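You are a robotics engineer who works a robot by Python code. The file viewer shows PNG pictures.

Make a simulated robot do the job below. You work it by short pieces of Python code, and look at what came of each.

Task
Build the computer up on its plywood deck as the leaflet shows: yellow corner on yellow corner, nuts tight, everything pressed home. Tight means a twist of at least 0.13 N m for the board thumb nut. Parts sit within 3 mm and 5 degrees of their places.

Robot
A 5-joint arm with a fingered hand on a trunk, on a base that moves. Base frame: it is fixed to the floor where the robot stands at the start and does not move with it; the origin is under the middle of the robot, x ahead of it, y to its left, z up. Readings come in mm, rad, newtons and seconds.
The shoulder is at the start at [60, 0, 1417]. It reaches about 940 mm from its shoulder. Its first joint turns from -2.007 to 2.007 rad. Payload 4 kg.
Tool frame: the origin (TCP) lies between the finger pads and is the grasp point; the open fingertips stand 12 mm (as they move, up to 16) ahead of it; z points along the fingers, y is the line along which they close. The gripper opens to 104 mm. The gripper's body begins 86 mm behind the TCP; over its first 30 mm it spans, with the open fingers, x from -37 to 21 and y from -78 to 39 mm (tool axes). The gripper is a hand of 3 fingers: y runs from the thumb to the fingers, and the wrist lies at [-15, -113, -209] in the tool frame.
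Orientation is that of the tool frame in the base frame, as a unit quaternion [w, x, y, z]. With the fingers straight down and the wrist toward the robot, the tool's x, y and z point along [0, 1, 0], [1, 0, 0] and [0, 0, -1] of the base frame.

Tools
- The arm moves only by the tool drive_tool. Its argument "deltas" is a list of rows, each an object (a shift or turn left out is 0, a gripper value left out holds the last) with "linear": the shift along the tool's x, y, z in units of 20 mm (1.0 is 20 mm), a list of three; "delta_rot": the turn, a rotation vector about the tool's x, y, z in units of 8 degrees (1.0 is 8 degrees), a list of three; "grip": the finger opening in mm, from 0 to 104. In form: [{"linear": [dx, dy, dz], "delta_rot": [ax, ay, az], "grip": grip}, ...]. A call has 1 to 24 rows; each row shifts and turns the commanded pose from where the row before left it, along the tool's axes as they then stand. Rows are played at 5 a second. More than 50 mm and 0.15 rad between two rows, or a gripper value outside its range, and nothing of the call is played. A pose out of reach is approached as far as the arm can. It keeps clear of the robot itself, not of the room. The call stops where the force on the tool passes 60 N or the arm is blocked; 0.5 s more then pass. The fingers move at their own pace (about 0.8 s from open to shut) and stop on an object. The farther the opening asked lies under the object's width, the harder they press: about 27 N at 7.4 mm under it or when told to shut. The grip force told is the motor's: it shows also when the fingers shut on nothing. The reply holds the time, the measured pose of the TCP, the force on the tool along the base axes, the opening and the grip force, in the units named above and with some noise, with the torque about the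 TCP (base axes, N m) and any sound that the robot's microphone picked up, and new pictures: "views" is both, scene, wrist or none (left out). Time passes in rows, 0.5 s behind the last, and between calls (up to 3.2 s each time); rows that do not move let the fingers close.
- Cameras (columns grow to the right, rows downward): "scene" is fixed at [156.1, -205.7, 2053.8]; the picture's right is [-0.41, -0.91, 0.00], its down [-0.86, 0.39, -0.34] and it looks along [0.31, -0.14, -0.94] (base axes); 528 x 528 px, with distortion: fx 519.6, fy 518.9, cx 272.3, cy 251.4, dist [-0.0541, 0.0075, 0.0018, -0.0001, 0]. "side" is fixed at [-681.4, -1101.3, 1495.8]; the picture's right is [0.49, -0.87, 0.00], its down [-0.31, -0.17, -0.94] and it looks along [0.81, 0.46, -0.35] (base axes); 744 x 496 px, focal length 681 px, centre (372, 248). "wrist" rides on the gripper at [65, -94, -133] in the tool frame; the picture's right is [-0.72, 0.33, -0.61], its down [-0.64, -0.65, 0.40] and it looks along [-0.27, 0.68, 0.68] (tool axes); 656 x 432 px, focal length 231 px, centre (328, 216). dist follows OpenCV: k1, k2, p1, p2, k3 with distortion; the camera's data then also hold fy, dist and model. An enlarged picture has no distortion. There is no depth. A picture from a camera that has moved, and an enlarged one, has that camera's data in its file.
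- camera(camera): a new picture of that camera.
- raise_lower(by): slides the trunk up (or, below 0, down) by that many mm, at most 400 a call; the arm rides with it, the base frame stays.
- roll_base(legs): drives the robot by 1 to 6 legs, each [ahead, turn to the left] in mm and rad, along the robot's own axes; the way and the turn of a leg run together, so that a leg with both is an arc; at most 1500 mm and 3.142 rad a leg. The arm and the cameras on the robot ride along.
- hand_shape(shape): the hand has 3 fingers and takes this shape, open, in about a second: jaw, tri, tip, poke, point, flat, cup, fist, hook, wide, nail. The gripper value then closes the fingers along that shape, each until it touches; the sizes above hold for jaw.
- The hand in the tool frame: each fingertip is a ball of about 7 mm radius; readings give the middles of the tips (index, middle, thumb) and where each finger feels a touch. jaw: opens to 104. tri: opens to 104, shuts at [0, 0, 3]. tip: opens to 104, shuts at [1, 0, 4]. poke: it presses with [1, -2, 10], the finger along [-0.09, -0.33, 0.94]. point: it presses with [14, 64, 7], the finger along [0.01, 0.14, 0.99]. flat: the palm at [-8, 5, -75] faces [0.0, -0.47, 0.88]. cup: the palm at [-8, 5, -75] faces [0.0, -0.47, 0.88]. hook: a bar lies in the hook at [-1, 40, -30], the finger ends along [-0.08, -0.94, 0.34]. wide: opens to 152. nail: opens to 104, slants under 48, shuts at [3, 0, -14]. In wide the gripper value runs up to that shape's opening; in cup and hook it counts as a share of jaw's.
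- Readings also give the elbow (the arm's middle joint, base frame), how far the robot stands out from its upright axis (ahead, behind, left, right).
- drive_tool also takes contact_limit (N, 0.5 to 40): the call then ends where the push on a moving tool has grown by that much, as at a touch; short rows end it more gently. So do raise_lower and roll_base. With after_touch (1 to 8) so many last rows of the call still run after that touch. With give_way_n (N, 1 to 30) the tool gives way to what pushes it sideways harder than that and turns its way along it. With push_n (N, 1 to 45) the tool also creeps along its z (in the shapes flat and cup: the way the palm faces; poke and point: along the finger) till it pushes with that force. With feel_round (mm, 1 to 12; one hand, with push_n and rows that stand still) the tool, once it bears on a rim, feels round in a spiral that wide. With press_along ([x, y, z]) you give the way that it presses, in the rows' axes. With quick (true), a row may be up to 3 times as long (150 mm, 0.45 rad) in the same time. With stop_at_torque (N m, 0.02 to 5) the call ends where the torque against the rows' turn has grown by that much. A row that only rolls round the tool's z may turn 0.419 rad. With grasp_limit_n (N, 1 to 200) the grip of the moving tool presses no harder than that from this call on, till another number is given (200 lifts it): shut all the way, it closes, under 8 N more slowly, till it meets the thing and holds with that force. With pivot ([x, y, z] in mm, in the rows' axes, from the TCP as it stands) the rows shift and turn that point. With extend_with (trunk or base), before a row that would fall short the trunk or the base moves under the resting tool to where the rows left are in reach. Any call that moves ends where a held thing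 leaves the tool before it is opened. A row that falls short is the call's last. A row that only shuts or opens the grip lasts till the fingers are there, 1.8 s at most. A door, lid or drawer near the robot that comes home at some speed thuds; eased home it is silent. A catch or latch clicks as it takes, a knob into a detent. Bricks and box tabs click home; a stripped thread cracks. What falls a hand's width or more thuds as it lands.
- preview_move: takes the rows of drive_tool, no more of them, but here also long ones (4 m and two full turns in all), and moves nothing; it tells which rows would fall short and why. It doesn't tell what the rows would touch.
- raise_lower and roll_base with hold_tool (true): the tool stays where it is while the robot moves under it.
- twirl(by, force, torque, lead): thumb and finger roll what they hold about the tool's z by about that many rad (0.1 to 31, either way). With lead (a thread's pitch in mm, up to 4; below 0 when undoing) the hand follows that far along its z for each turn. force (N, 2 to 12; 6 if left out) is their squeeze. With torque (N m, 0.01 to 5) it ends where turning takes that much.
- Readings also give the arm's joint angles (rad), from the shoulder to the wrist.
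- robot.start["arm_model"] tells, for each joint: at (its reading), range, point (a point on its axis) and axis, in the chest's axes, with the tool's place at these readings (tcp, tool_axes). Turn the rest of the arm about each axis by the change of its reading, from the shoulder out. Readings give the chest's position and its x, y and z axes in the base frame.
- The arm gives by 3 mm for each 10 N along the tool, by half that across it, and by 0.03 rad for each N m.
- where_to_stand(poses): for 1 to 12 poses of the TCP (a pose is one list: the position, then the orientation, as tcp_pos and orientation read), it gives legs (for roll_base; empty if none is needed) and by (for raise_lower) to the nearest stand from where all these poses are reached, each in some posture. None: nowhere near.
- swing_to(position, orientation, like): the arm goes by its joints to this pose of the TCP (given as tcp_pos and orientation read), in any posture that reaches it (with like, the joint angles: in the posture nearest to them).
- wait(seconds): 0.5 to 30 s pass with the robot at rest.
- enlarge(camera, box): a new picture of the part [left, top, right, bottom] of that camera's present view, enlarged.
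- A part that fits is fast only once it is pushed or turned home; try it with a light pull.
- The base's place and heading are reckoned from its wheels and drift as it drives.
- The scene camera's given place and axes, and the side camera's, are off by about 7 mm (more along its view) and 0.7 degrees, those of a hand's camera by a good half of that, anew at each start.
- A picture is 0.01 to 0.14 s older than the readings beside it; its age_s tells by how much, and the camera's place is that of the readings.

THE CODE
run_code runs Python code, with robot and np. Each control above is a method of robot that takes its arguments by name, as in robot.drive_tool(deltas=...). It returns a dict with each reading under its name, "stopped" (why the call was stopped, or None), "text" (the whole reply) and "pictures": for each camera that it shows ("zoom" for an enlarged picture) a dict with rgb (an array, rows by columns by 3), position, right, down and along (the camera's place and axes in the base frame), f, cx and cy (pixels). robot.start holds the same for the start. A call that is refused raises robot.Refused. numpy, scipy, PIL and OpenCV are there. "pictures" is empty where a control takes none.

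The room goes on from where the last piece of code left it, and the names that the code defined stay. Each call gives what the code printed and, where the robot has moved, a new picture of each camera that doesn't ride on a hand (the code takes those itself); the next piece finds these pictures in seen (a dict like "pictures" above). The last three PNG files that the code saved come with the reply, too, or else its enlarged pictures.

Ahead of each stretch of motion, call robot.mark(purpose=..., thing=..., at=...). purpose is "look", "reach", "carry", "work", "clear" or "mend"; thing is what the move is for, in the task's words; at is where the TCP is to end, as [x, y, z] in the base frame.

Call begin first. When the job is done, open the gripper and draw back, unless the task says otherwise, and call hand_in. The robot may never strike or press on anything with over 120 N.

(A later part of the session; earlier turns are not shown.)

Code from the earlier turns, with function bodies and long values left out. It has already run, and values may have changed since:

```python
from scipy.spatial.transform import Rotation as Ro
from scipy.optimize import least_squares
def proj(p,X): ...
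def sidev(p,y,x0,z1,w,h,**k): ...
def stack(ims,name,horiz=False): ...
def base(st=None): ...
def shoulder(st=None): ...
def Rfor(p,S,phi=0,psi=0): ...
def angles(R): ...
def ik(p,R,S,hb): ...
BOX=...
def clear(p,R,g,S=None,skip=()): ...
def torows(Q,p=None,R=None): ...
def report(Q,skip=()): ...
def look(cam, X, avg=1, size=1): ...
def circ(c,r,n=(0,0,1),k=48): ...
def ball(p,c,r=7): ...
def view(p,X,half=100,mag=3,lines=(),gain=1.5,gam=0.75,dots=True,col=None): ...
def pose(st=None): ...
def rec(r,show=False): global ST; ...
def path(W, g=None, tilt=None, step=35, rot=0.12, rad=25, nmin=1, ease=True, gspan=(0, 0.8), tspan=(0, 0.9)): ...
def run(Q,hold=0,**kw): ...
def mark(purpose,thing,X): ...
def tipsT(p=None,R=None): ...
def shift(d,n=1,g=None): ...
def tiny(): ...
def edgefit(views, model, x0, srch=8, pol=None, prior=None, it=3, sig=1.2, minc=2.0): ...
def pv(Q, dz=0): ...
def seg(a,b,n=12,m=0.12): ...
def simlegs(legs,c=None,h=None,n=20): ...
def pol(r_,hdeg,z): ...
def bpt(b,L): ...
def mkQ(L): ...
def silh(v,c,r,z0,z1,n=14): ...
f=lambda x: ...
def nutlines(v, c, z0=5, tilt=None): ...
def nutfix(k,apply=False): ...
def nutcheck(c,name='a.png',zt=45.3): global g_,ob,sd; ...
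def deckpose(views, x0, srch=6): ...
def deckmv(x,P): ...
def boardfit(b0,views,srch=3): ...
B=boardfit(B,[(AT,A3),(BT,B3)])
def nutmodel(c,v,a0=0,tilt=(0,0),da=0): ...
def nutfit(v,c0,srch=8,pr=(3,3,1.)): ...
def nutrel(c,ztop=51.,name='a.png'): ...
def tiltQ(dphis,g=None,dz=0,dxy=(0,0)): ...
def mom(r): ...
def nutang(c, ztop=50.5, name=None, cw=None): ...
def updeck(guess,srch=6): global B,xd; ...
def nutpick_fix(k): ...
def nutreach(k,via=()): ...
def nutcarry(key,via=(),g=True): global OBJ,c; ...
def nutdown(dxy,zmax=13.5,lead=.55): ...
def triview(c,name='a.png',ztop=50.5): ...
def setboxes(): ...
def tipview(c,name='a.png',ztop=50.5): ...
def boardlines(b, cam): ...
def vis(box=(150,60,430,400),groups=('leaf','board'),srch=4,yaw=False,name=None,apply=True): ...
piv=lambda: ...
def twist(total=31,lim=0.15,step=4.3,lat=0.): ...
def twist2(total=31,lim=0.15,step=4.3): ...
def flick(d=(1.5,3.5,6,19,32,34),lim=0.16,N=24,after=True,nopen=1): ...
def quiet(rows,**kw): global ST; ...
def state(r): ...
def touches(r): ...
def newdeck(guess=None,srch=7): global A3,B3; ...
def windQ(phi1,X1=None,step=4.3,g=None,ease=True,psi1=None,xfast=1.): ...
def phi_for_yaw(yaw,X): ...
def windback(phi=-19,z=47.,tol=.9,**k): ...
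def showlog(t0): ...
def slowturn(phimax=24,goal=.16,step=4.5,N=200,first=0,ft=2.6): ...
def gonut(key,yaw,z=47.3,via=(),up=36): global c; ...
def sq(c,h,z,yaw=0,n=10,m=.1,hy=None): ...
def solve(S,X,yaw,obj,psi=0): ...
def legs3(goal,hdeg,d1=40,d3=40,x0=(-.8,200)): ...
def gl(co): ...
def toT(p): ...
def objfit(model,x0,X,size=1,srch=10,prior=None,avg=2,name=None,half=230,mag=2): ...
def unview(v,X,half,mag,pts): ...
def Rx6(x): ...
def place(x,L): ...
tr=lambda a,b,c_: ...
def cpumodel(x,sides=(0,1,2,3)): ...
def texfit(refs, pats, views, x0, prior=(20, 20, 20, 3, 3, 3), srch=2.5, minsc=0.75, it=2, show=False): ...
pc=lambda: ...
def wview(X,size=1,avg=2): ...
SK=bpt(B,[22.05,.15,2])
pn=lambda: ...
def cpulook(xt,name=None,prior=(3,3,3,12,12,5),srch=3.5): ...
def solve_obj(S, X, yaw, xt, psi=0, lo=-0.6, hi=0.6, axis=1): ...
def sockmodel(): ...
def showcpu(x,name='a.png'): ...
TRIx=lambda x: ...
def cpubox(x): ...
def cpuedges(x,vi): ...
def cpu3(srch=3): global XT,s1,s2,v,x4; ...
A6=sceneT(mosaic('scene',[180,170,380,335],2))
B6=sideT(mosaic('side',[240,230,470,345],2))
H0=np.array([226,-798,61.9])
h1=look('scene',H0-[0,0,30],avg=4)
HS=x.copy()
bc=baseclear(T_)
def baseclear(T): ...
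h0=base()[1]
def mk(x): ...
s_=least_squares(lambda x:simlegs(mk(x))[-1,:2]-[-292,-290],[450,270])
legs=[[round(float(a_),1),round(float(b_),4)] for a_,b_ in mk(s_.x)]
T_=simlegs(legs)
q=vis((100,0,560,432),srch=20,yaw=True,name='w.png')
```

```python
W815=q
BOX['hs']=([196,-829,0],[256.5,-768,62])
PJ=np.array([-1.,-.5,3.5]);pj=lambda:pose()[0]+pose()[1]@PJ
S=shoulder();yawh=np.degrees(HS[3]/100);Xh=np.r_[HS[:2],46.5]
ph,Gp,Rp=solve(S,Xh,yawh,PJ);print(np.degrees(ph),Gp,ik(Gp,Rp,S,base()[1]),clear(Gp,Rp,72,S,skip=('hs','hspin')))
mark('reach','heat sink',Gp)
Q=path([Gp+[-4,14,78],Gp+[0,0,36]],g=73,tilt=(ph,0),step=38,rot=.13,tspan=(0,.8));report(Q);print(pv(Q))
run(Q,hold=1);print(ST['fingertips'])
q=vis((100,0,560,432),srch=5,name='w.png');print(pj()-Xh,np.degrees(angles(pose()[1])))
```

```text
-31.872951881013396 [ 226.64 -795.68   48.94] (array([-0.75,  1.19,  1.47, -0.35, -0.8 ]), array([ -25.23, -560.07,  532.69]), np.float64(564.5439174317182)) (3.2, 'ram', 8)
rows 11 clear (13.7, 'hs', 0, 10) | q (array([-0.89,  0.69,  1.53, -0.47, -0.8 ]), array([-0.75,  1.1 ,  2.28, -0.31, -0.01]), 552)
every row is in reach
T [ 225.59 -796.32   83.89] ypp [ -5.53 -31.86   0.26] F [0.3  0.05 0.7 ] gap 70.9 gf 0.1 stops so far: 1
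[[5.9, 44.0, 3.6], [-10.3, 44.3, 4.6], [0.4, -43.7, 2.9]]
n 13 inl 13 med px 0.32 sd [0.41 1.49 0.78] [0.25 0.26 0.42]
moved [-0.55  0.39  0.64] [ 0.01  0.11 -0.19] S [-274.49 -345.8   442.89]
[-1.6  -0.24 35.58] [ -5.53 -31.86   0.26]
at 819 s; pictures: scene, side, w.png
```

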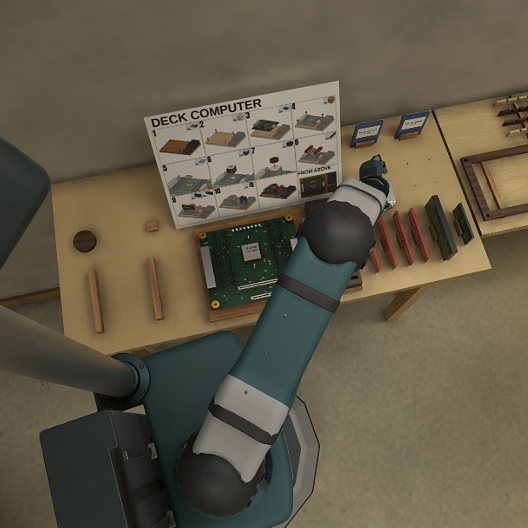

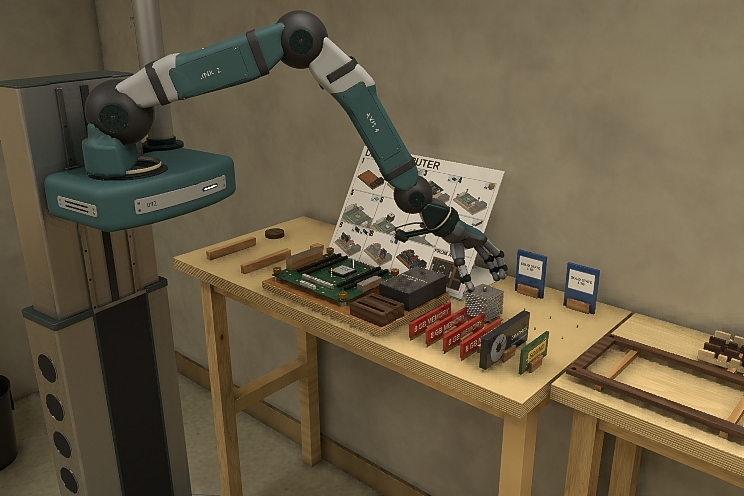

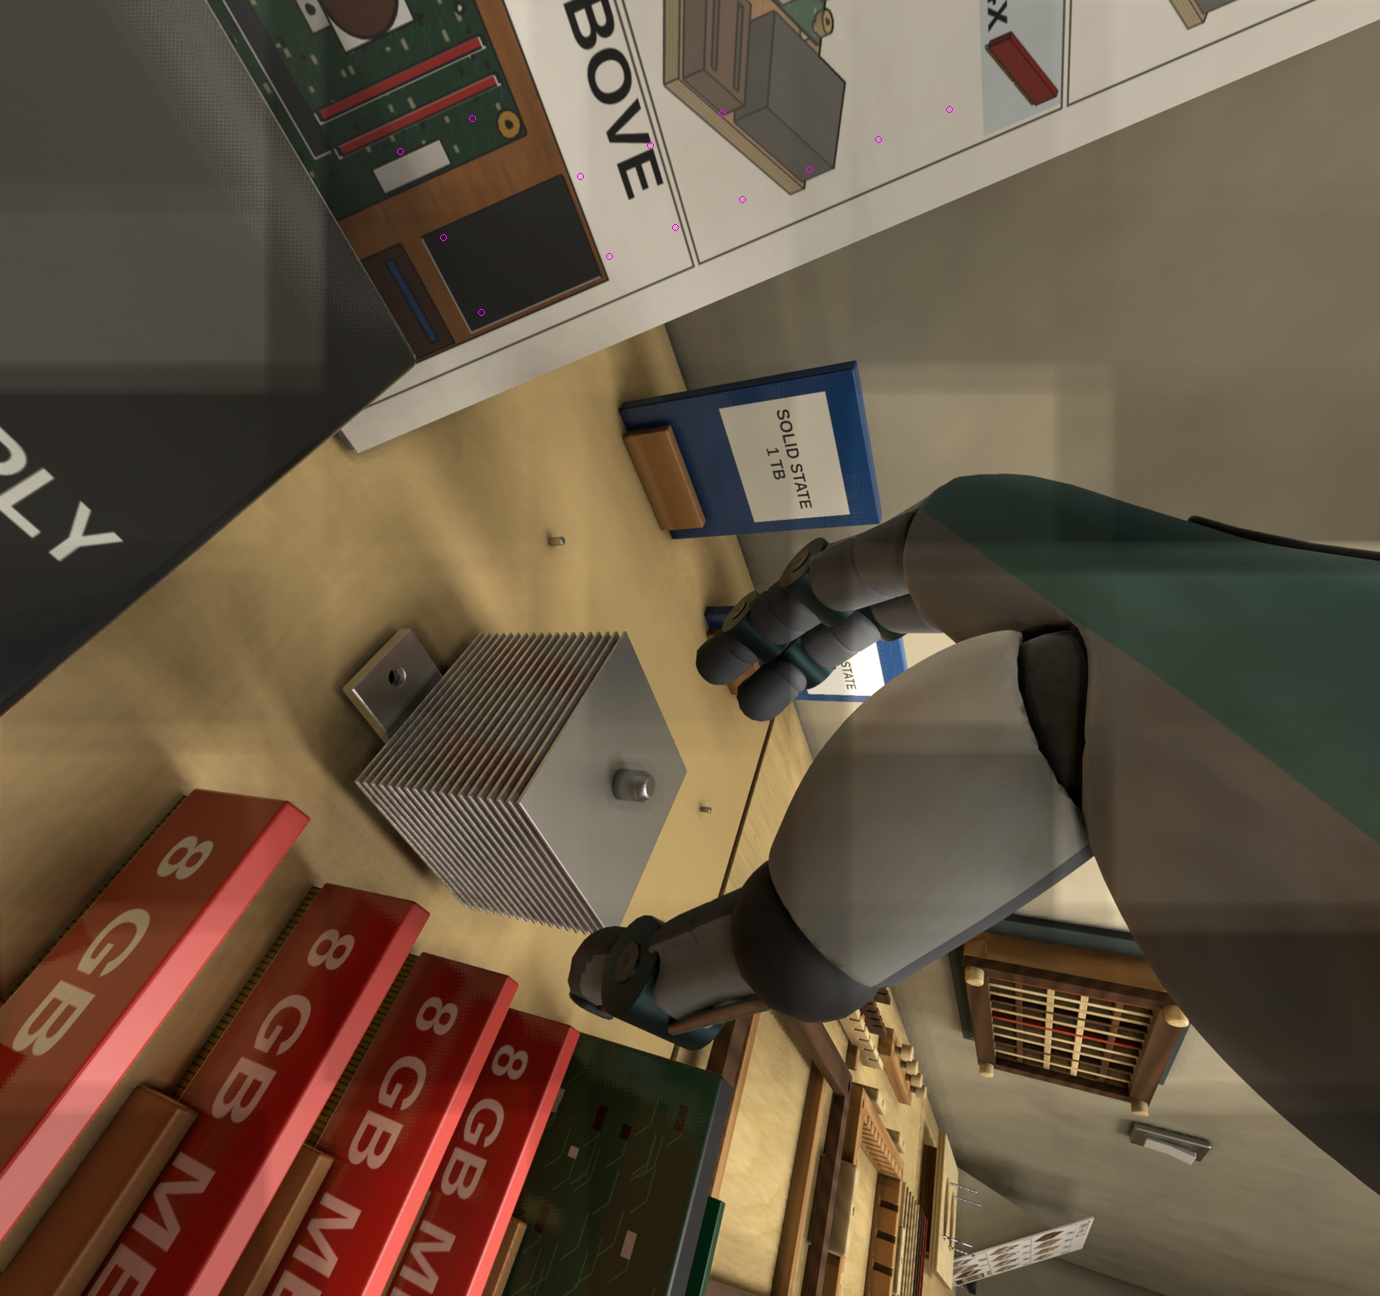

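```python
W819=q;XH=np.r_[HS[:3],0,0,HS[3]]
v=wview(XH[:3]-[0,-15,28],2.4)
topE=sq([0,0],27.9,0,n=14)  # right, back, left, front
x,inf=edgefit([v],lambda x,vi:[place(x,l_) for l_ in (topE[0][5:],topE[1],topE[2],topE[3][:10],circ([0,0,0],4.0,k=24)[:1].repeat(2,0)+[[0,0,0],[0,0,.1]])[:4]],XH,srch=7,prior=[5,5,1,.2,.2,.5]);print(x-XH,inf)
XHv=x.copy()
def tabm(u,X): # hole y, tab top z, half width, end y, hole r
    return [place(X,circ([0,u[0],u[1]],u[4],k=24)),place(X,seg([-u[2],u[3],u[1]],[u[2],u[3],u[1]])),place(X,seg([u[2],30,u[1]],[u[2],u[3],u[1]])),place(X,seg([-u[2],32,u[1]],[-u[2],u[3],u[1]]))]
u,inf=edgefit([v,h1],lambda u,vi:tabm(u,XHv if vi==0 else XH),[36,-54,12,43,2.6],srch=4);print(u,inf);TAB=u
def studm(u,vw): return sum([silh(vw,u[2*i:2*i+2],2,39,54) for i in (0,1)],[])
vs=[A6,B6,W815];u,inf=edgefit(vs,lambda u,vi:studm(u,vs[vi]),np.r_[bpt(B,[58.05,.15,0])[:2],bpt(B,[-13.95,.15,0])[:2]],srch=3);print('studs',u,inf,(u[:2]+u[2:])/2-SK[:2],np.linalg.norm(u[:2]-u[2:]),np.degrees(np.arctan2(u[1]-u[3],u[0]-u[2])));HST=u.reshape(2,2)
stack([view(v,XH[:3]-[0,-15,28],420,1.1,[place(XHv,l_) for l_ in topE]+tabm(TAB,XHv),col=0),view(h1,H0-[0,-20,40],120,3.5,tabm(TAB,XH),col=0)],'a.png',True)
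```

```text
[-1.11  2.08  1.66 -0.92  0.5  -0.51] (47, 47, 0.11)
[ 36.   -53.61  12.07  43.09   2.42] (84, 78, 0.27)
studs [ 188.28 -461.84  116.49 -461.12] (106, 75, 0.3) [-1.46  0.2 ] 71.79238850601286 -0.5674543759665376
at 819 s; pictures: a.png
```

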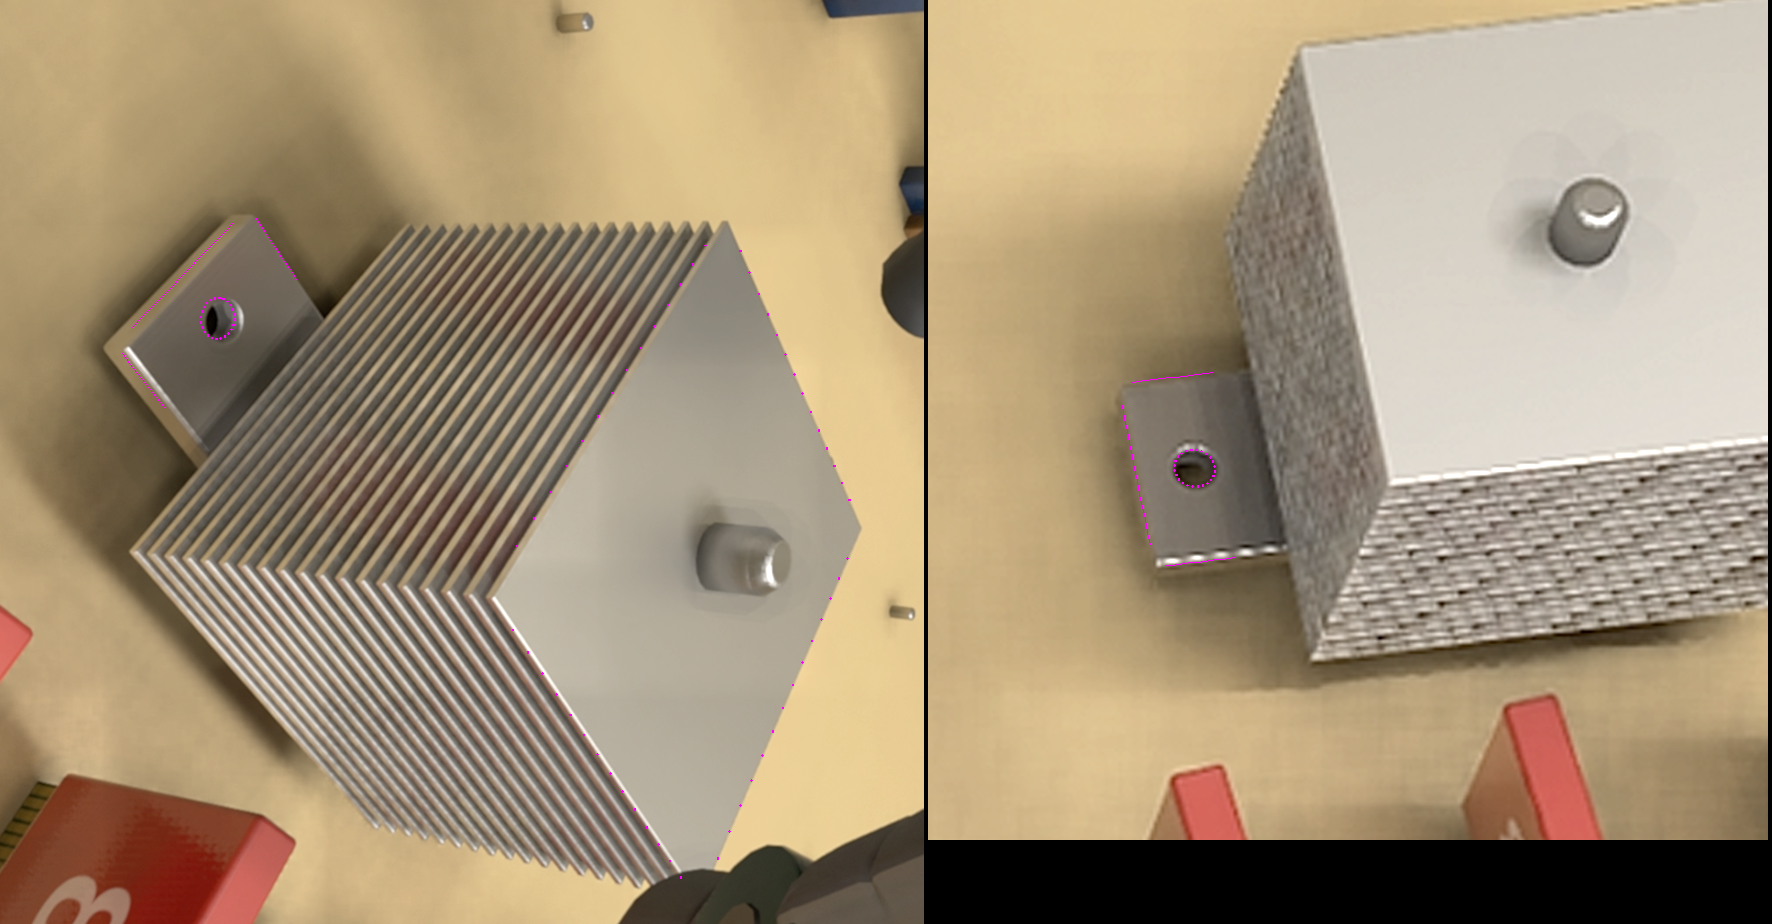

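```python
d_=Xh-pj();Q=shift(np.r_[d_[:2],d_[2]*.4],1,g=67)+shift(np.r_[d_[:2],d_[2]*.75],1)+shift(np.r_[d_[:2],d_[2]*.95],1)+shift(d_,1)
run(Q,hold=1);print(pj()-Xh,ST['fingertips'])
h2=look('side',XH[:3]-[0,0,20],avg=2);TP=tipsT();v=wview(XH[:3]-[0,-15,28],2.4)
x,inf=edgefit([v,h2],lambda x,vi:[place(x,l_) for l_ in ((topE[1][:5],topE[1][-3:],topE[2],topE[3][:4]) if vi==0 else (topE[0],topE[3][-6:]))],XH,srch=6,prior=[5,5,1,.2,.2,.5]);print(x-XH,inf)
stack([view(v,XH[:3]-[0,-15,28],420,1.1,[place(XH,l_) for l_ in topE]+tabm(TAB,XH),col=0),view(h2,XH[:3]-[0,0,20],150,3,[ball(h2,t,7) for t in TP])],'a.png',True)
```

```text
T [ 228.32 -795.08   49.31] ypp [ -5.38 -31.79   0.21] F [-0.13  0.18 -0.2 ] gap 65.6 gf 0.0 stops so far: 1
[1.68 0.61 0.37] [[6.5, 39.7, 3.5], [-11.0, 41.0, 4.3], [-0.1, -40.4, 3.3]]
[ 1.94  0.65 -0.66  1.41 -1.93  3.05] (44, 41, 0.25)
at 820 s; pictures: scene, side, a.png
```

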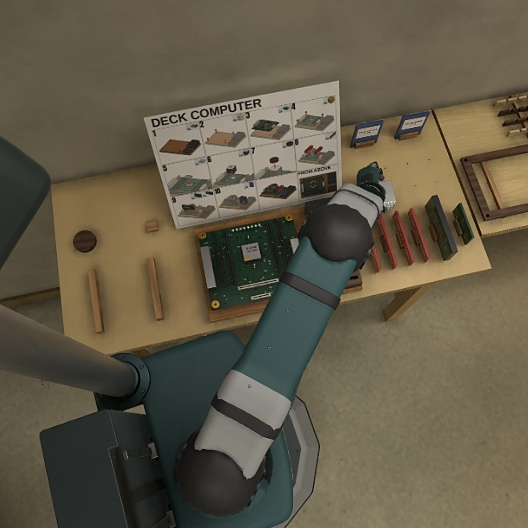

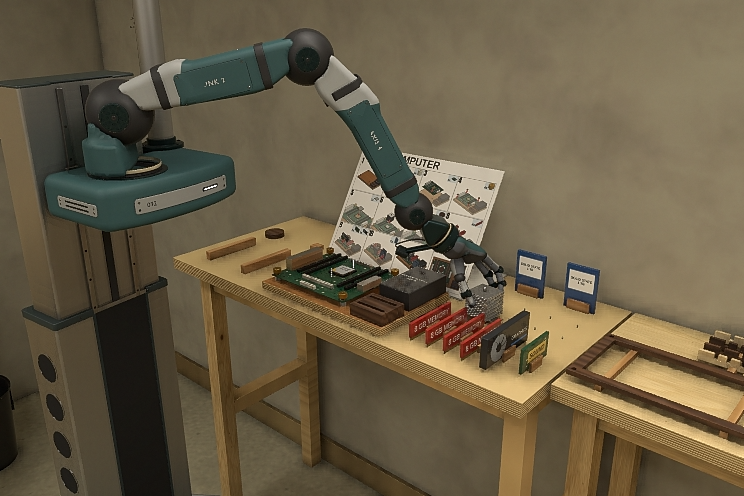

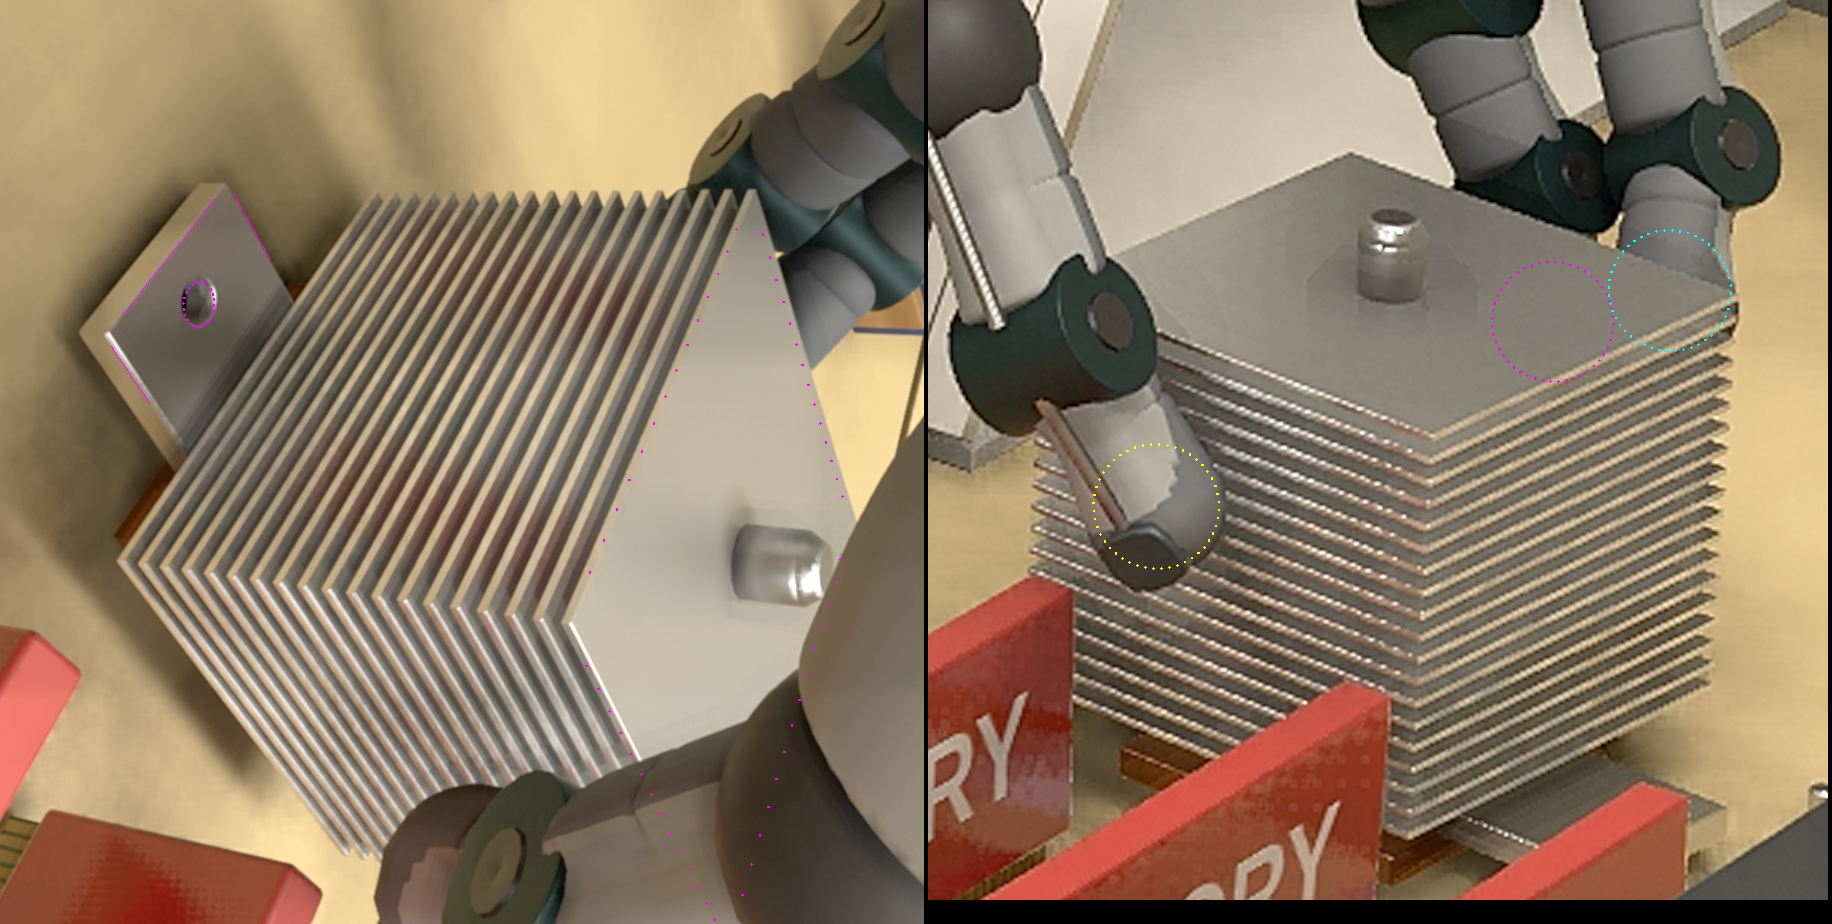

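```python
r=rec(robot.drive_tool(deltas=torows(shift([-1.8,-.2,0],1))+[{'grip':0.}],grasp_limit_n=14));print(r['fingertips'])
def hsedges(x,vi=0):
    T=TAB;hh=28.0
    L=[seg([hh,hh,0],[-hh,hh,0],16,.08),seg([hh,hh,0],[hh,-4,0],10,.1),seg([-hh,hh,0],[-hh,12,0],6,.1),seg([hh,hh,-52.2],[-hh,hh,-52.2],10,.1)[[0,1,8,9]],
       seg([-12,43,-57.4],[12,43,-57.4],10),seg([12,43,-53.6],[12,31,-53.6],6),seg([-12,43,-57.4],[-12,33,-57.4],6),circ([0,36,-53.6],2.6,k=20)]
    return [place(x,l_) for l_ in L]
v=wview(XH[:3]-[0,-15,28],2.4)
x,inf=edgefit([v],hsedges,XH,srch=6,prior=[2,2,1,.5,.5,.7]);print(x-XH,inf)
view(v,XH[:3]-[0,-15,28],420,1.3,hsedges(x),col=0).save('a.png');VH0=v
```

```text
T [ 225.02 -795.9    49.18] ypp [ -5.53 -31.83   0.31] F [-0.27  1.07  0.8 ] gap 51.1 gf 14.1 touch: [[6.4, 28.8, 3.7], [-11.2, 28.6, 3.8], [0.4, -26.4, 3.6]] stops so far: 1
[[6.4, 33.3, 3.8], [-10.4, 33.4, 4.7], [-0.2, -31.9, 3.3]]
[-0.27  1.19  0.78 -1.99  0.11 -0.01] (75, 58, 0.51)
at 821 s; pictures: scene, side, a.png
```

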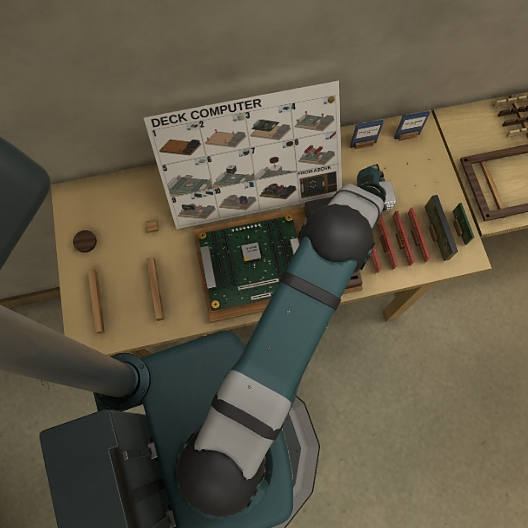

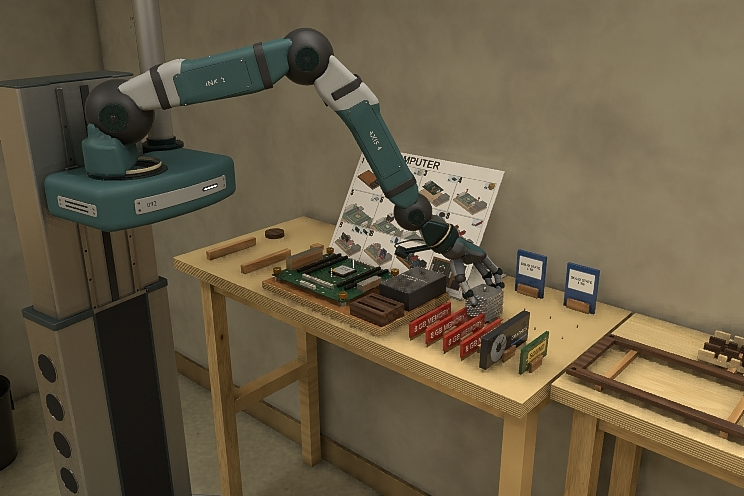

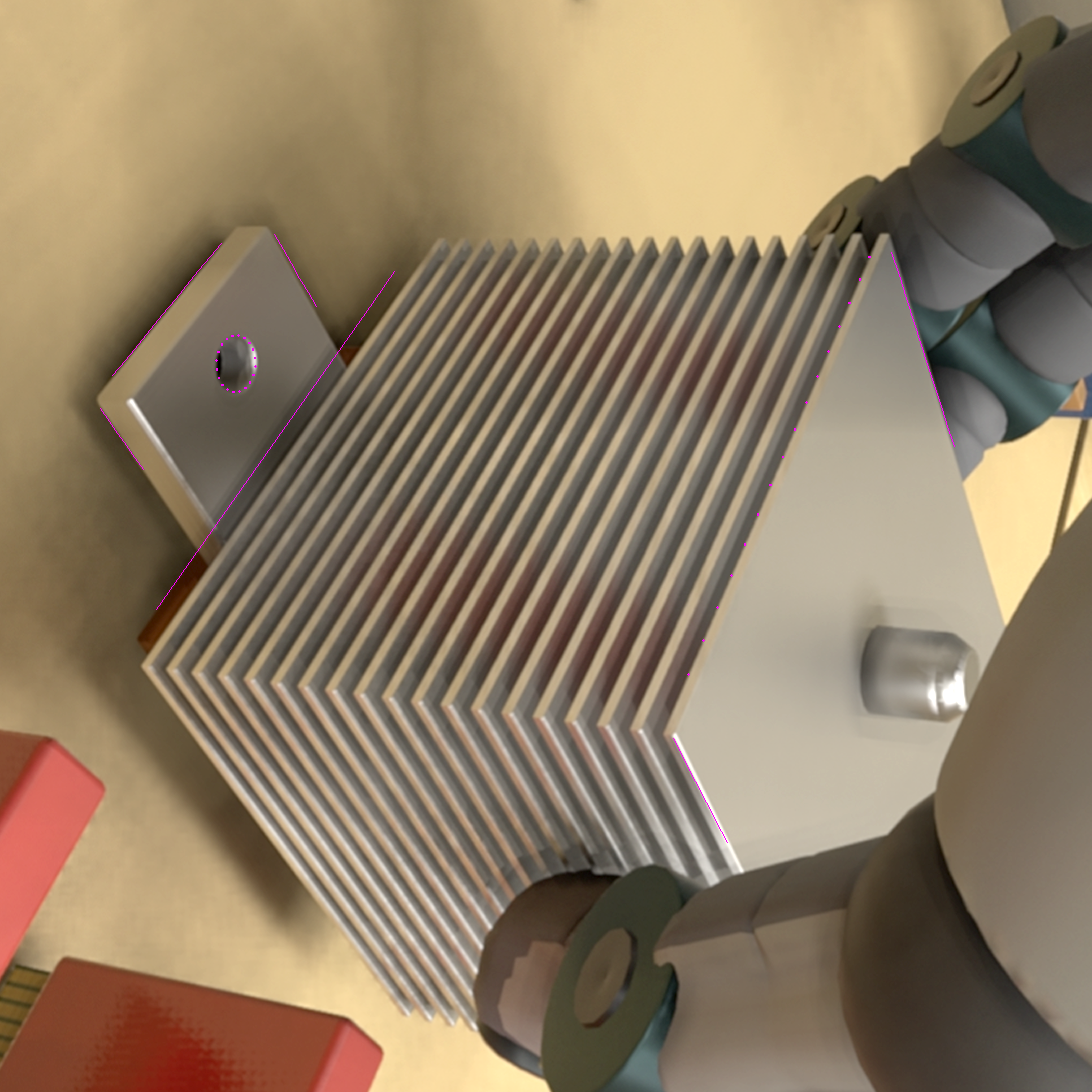

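```python
uv=unview(VH0,XH[:3]-[0,-15,28],420,1.3,[(889,234),(675,736),(440,239),(142,666),(407,1016),(129,400),(268,227),(97,401),(236,364)])
def hspts(u): return np.array([(u[0],u[0],0),(-u[0],u[0],0),(u[0],u[0],u[1]),(-u[0],u[0],u[1]),(-u[0],-u[0],u[1]),(-12,43,u[2]),(12,43,u[2]),(-12,43,u[2]-4),(0,36,u[2])])
s_=least_squares(lambda y:np.r_[(proj(VH0,place(y[:6],hspts(y[6:])))-uv).ravel(),(y[:6]-XH)/[1,1,.7,.3,.3,.3],(y[6]-28)/.2],np.r_[XH,28,-50,-53.6]);print(s_.x[:6]-XH,s_.x[6:],s_.fun.round(1));HU=s_.x[6:];XH1=s_.x[:6]
p0,R0=pose();XTH=(R0.T@(XH1[:3]-p0),R0.T@Rx6(XH1));print(XTH[0])
ph0=angles(R0)[1];HG=np.r_[SK[:2],103.6]
def standfor(X,yaw,xt,ph,sx,z=None,psi=0):
    # shoulder on the line x=sx from which the held thing reaches X with this yaw and hand tilt ph
    from scipy.optimize import brentq
    z=shoulder()[2] if z is None else z
    def f(sy):
        S=np.array([sx,sy,z]);p_=np.array(X,float)
        for i in range(5): p_=np.array(X,float)-Rfor(p_,S,ph,psi)@xt[0]
        a_=(Rfor(p_,S,ph,psi)@xt[1])[:,0];return (np.arctan2(a_[1],a_[0])-np.radians(yaw)+np.pi)%(2*np.pi)-np.pi
    ys=np.linspace(X[1]-1100,X[1]+1100,45);fs=np.array([f(y_) for y_ in ys]);i=[i for i in range(44) if fs[i]*fs[i+1]<0 and abs(fs[i])<1][0]
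    sy=brentq(f,ys[i],ys[i+1]);S=np.array([sx,sy,z]);p_=np.array(X,float)
    for i in range(5): p_=np.array(X,float)-Rfor(p_,S,ph,psi)@xt[0]
    return S,p_,Rfor(p_,S,ph,psi)
for sx in (-220,-240,-260):
    Sg,Gq,Rq=standfor(HG,90+B[5],XTH,ph0,sx);print(Sg,Gq,ik(Gq,Rq,Sg,np.radians(-25)))
Ph=pol(440,-41,152);mark('carry','heat sink',Gq)
Q=path([p0+[0,0,82],Ph],step=26,rad=45);report(Q[3:],skip=('hs','hspin'));print(np.array([q_[0] for q_ in Q]).round(),pv(Q))
```

```text
[-0.08 -0.35  0.42 -0.27  0.04  0.03] [ 28.15 -50.08 -54.29] [ 0.2 -0.2 -0.2 -0.7  0.2 -0.9  1.4  0.1 -1.8 -0.3 -0.1  1.7  1.4 -1.  -2.1 -0.3  0.8  1.5 -0.1 -0.4  0.6 -0.9  0.1  0.1  0.7]
[-9.26  0.97 -9.83]
[-220.   -958.4   442.89] [ 151.16 -462.64   90.36] (array([-1.39,  1.01,  1.76, -0.45, -0.8 ]), array([ -42.17, -708.62,  592.87]), np.float64(498.9795789210024))
[-240.   -986.49  442.89] [ 151.16 -462.64   90.36] (array([-1.39,  1.06,  1.63, -0.36, -0.8 ]), array([ -58.01, -730.86,  577.2 ]), np.float64(531.6050194217141))
[ -260.   -1014.58   442.89] [ 151.16 -462.64   90.36] (array([-1.39,  1.12,  1.47, -0.27, -0.8 ]), array([ -73.69, -752.88,  558.25]), np.float64(564.4515179895677))
rows 11 clear (63.1, 'psu', 0, 5) | q (array([-0.77,  0.65,  1.67, -0.77, -0.81]), array([-0.75,  0.97,  2.44, -0.31, -0.81]), 522)
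[[ 225. -796.   62.]
 [ 225. -796.   86.]
 [ 222. -793.  109.]
 [ 211. -783.  127.]
 [ 195. -767.  135.]
 [ 178. -751.  137.]
 [ 161. -735.  139.]
 [ 144. -718.  141.]
 [ 127. -702.  143.]
 [ 110. -685.  145.]
 [  93. -669.  148.]
 [  76. -653.  150.]
 [  64. -640.  151.]
 [  58. -634.  152.]] every row is in reach
at 821 s; pictures: scene, side
```

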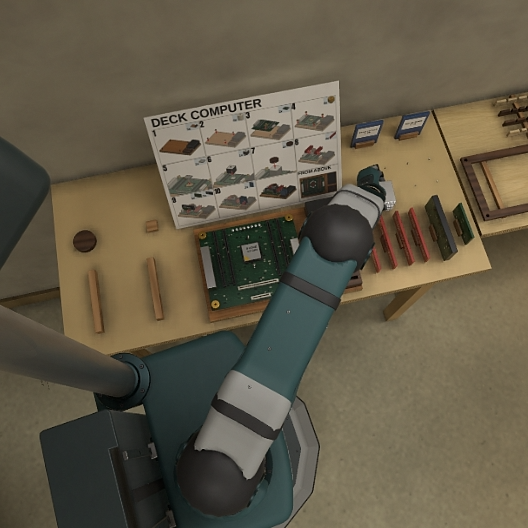

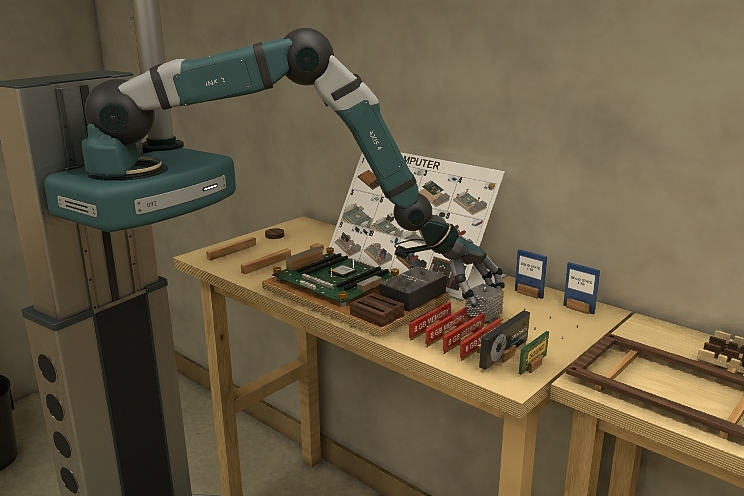

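```python
r1=look('side',[110,-800,15],avg=3,size=1.6);r2=look('scene',[110,-800,15],avg=3,size=1.3)
stack([view(r1,[110,-800,20],330,1.5).crop((0,150,990,840)),view(r2,[110,-800,20],230,2)],'a.png',True)
stack([sidev(W819,y_,30,45,160,47,s=8,grid=10,gain=1.8) for y_ in (-739.5,-779.5,-819.5)],'b.png')
```

```text
at 821 s; pictures: a.png, b.png
```

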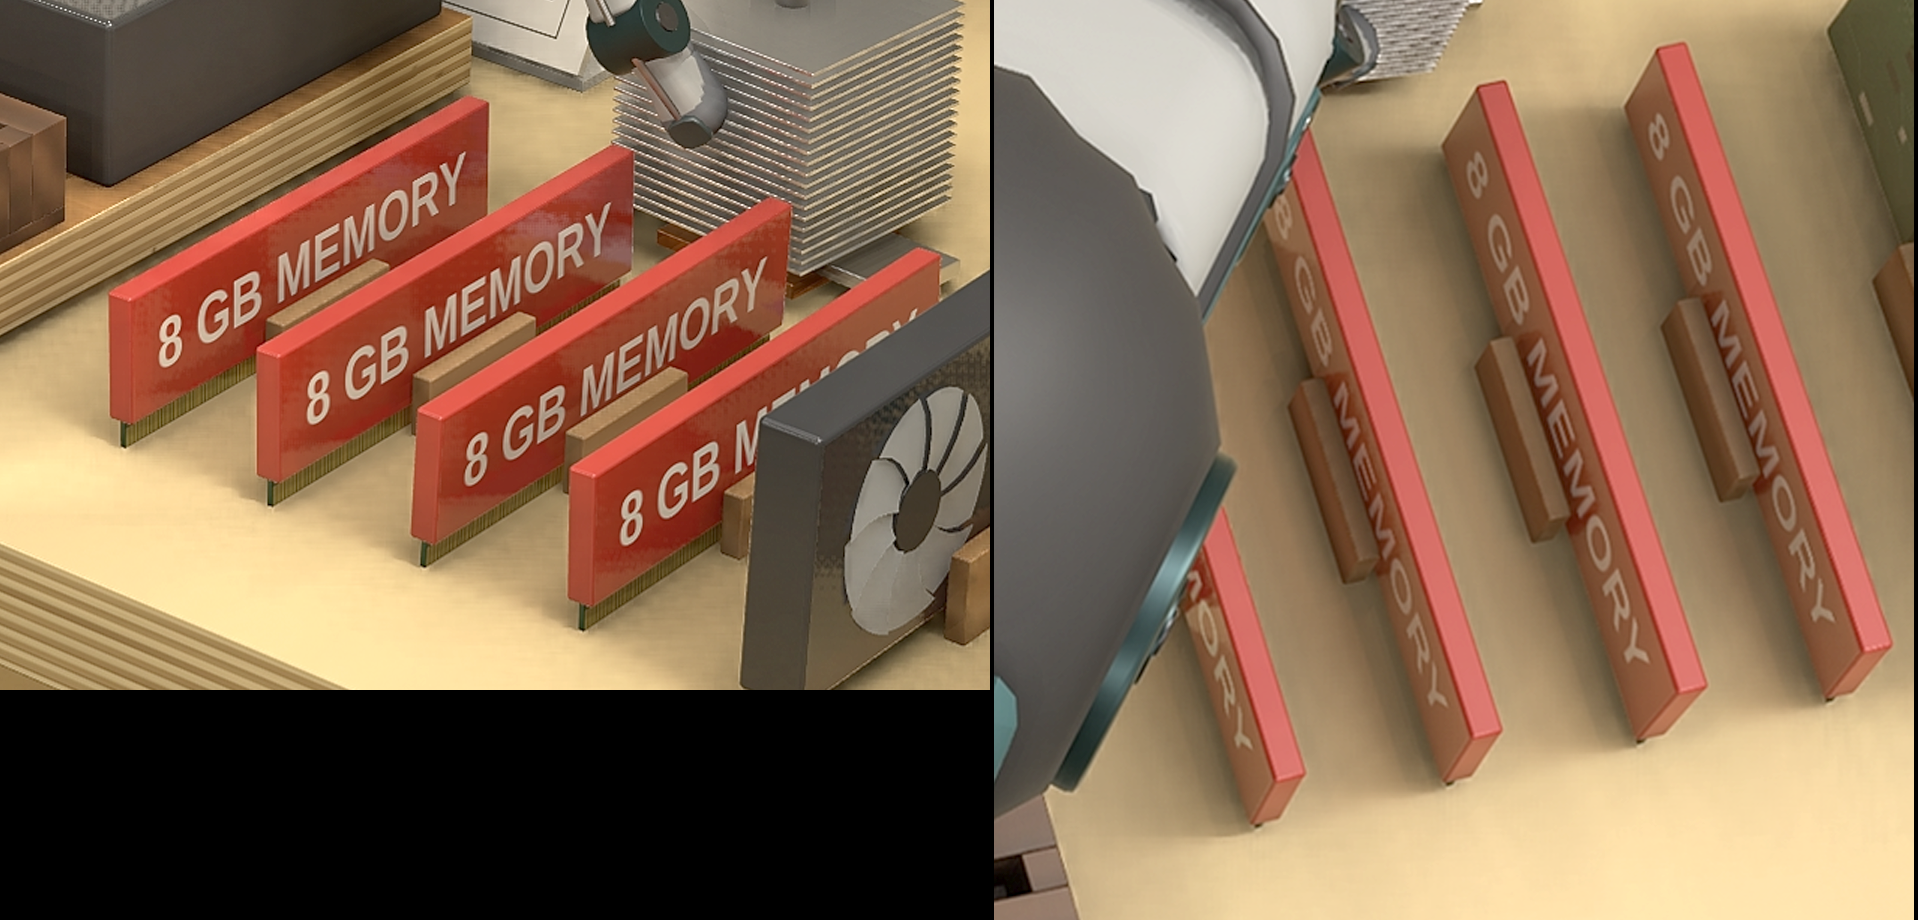

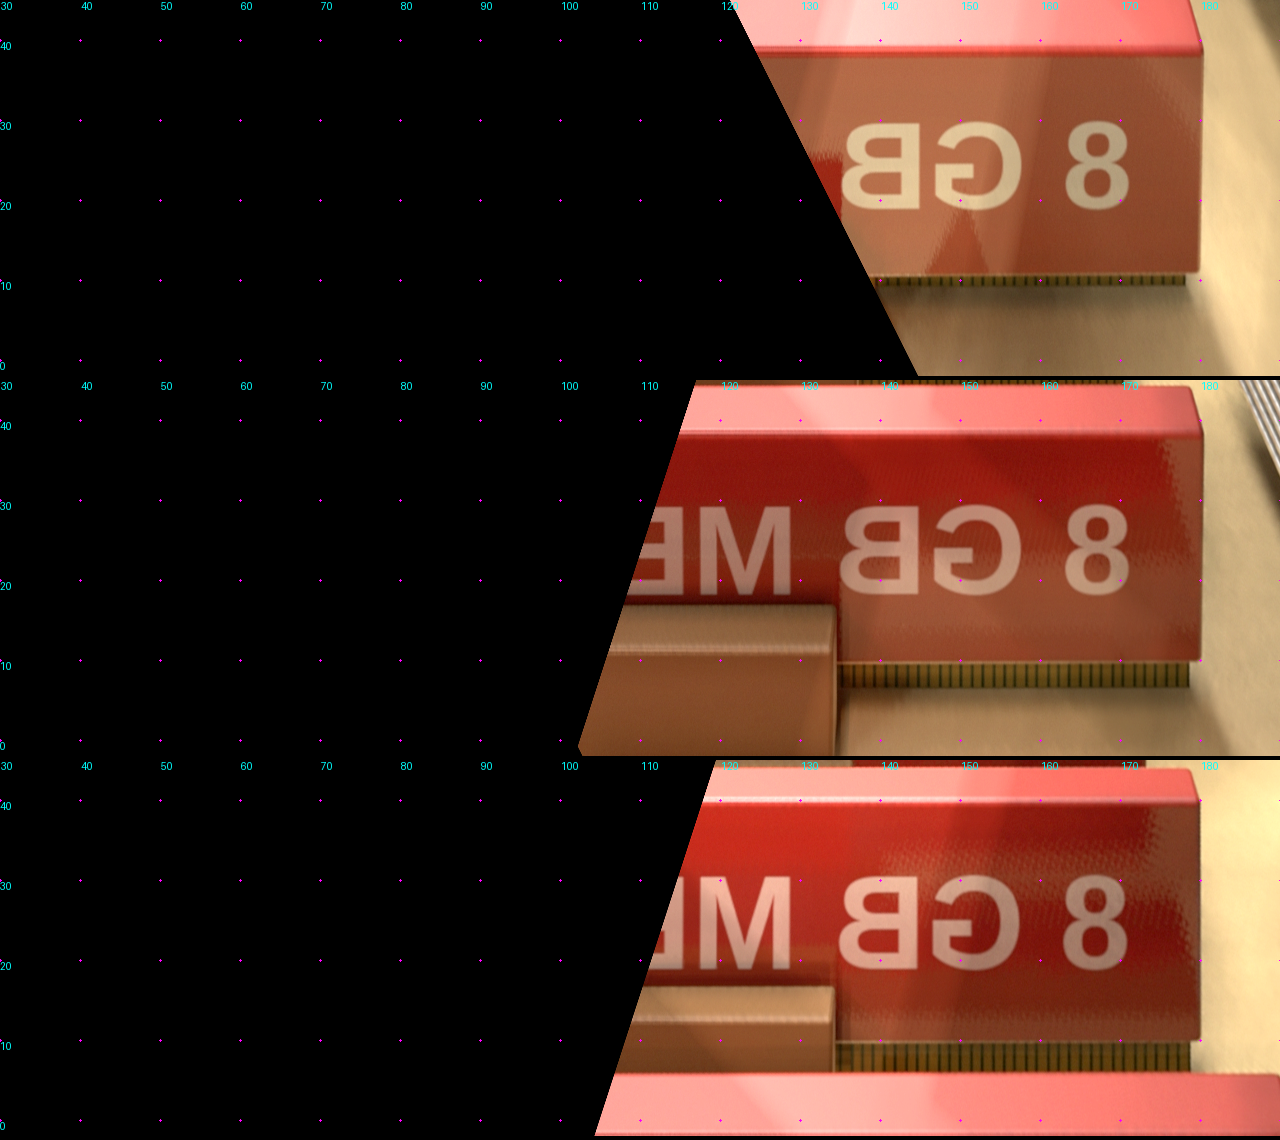

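```python
r=run(Q,hold=1);print(r['fingertips'])
Sg,Gq,Rq=standfor(HG,90+B[5],XTH,ph0,-265);hg=np.radians(-25);goal=Sg[:2]-60*np.array([np.cos(hg),np.sin(hg)]);h0=base()[1]
def mk(x): return [[120,x[0]],[x[1],0],[50,hg-h0-x[0]]]
s_=least_squares(lambda x:simlegs(mk(x))[-1,:2]-goal,[-.2,550]);legs=[[round(float(a_),1),round(float(b_),4)] for a_,b_ in mk(s_.x)]
T_=simlegs(legs);bc=baseclear(T_);print(legs,T_[-1,:2],np.degrees(T_[-1,2]),bc)
def hslook(name=None):
    p0,R0=pose();xg=np.r_[p0+R0@XTH[0],Ro.from_matrix(R0@XTH[1]).as_rotvec()*100];c_=place(xg,[0,15,-28]);v=wview(c_,2.4)
    if name: view(v,c_,420,1.1,[place(xg,l_) for l_ in topE]+[place(xg,circ([0,36,HU[2]],2.6,k=20))],col=0).save(name)
    return v,xg
v,xg=hslook('a.png')
if bc['legR']>=30 and not r['stopped']:
    r=rec(robot.roll_base(legs=legs));print(base(),shoulder())
    q=vis((100,0,560,432),srch=18,yaw=True,name='w.png');print(base(),shoulder(),Sg)
```

```text
T [  59.03 -634.31  151.59] ypp [ -3.86 -31.99  -0.21] F [ 0.34 -0.86 -2.5 ] gap 49.7 gf 13.9 touch: [[6.4, 28.9, 3.7], [-11.0, 29.6, 3.9], [-0.2, -26.8, 3.1]] stops so far: 1
[[6.4, 33.3, 3.8], [-10.9, 33.4, 3.6], [-0.4, -33.2, 3.1]]
[[120.0, -0.2274], [553.4, 0.0], [50.0, 1.2461]] [-319.39 -996.28] -24.998980470655038 {'legL': 85, 'legR': 72, 'bin': 679, 'wall': 397}
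T [ 156.66 -888.12  151.11] ypp [ 55.22 -31.82  -0.12] F [ 0.56  0.29 -2.5 ] gap 49.9 gf 13.9 touch: [[5.9, 28.9, 4.3], [-11.0, 29.1, 3.8], [-0.5, -27.5, 3.4]] stops so far: 1
(array([ -318.82, -1001.65,   442.29]), np.float64(-0.4226810224320373)) [ -263.82 -1027.04   442.29]
n 207 inl 207 med px 0.41 sd [0.22 0.11 0.2 ] [0.01 0.02 0.02]
moved [-0.39 -2.15 -0.14] [-0.02  0.26 -0.69] S [ -265.85 -1024.14   442.14]
(array([-320.54, -998.09,  442.14]), np.float64(-0.43466665895085727)) [ -265.85 -1024.14   442.14] [ -265.   -1021.6    442.89]
at 831 s; pictures: scene, side, a.png, w.png
```

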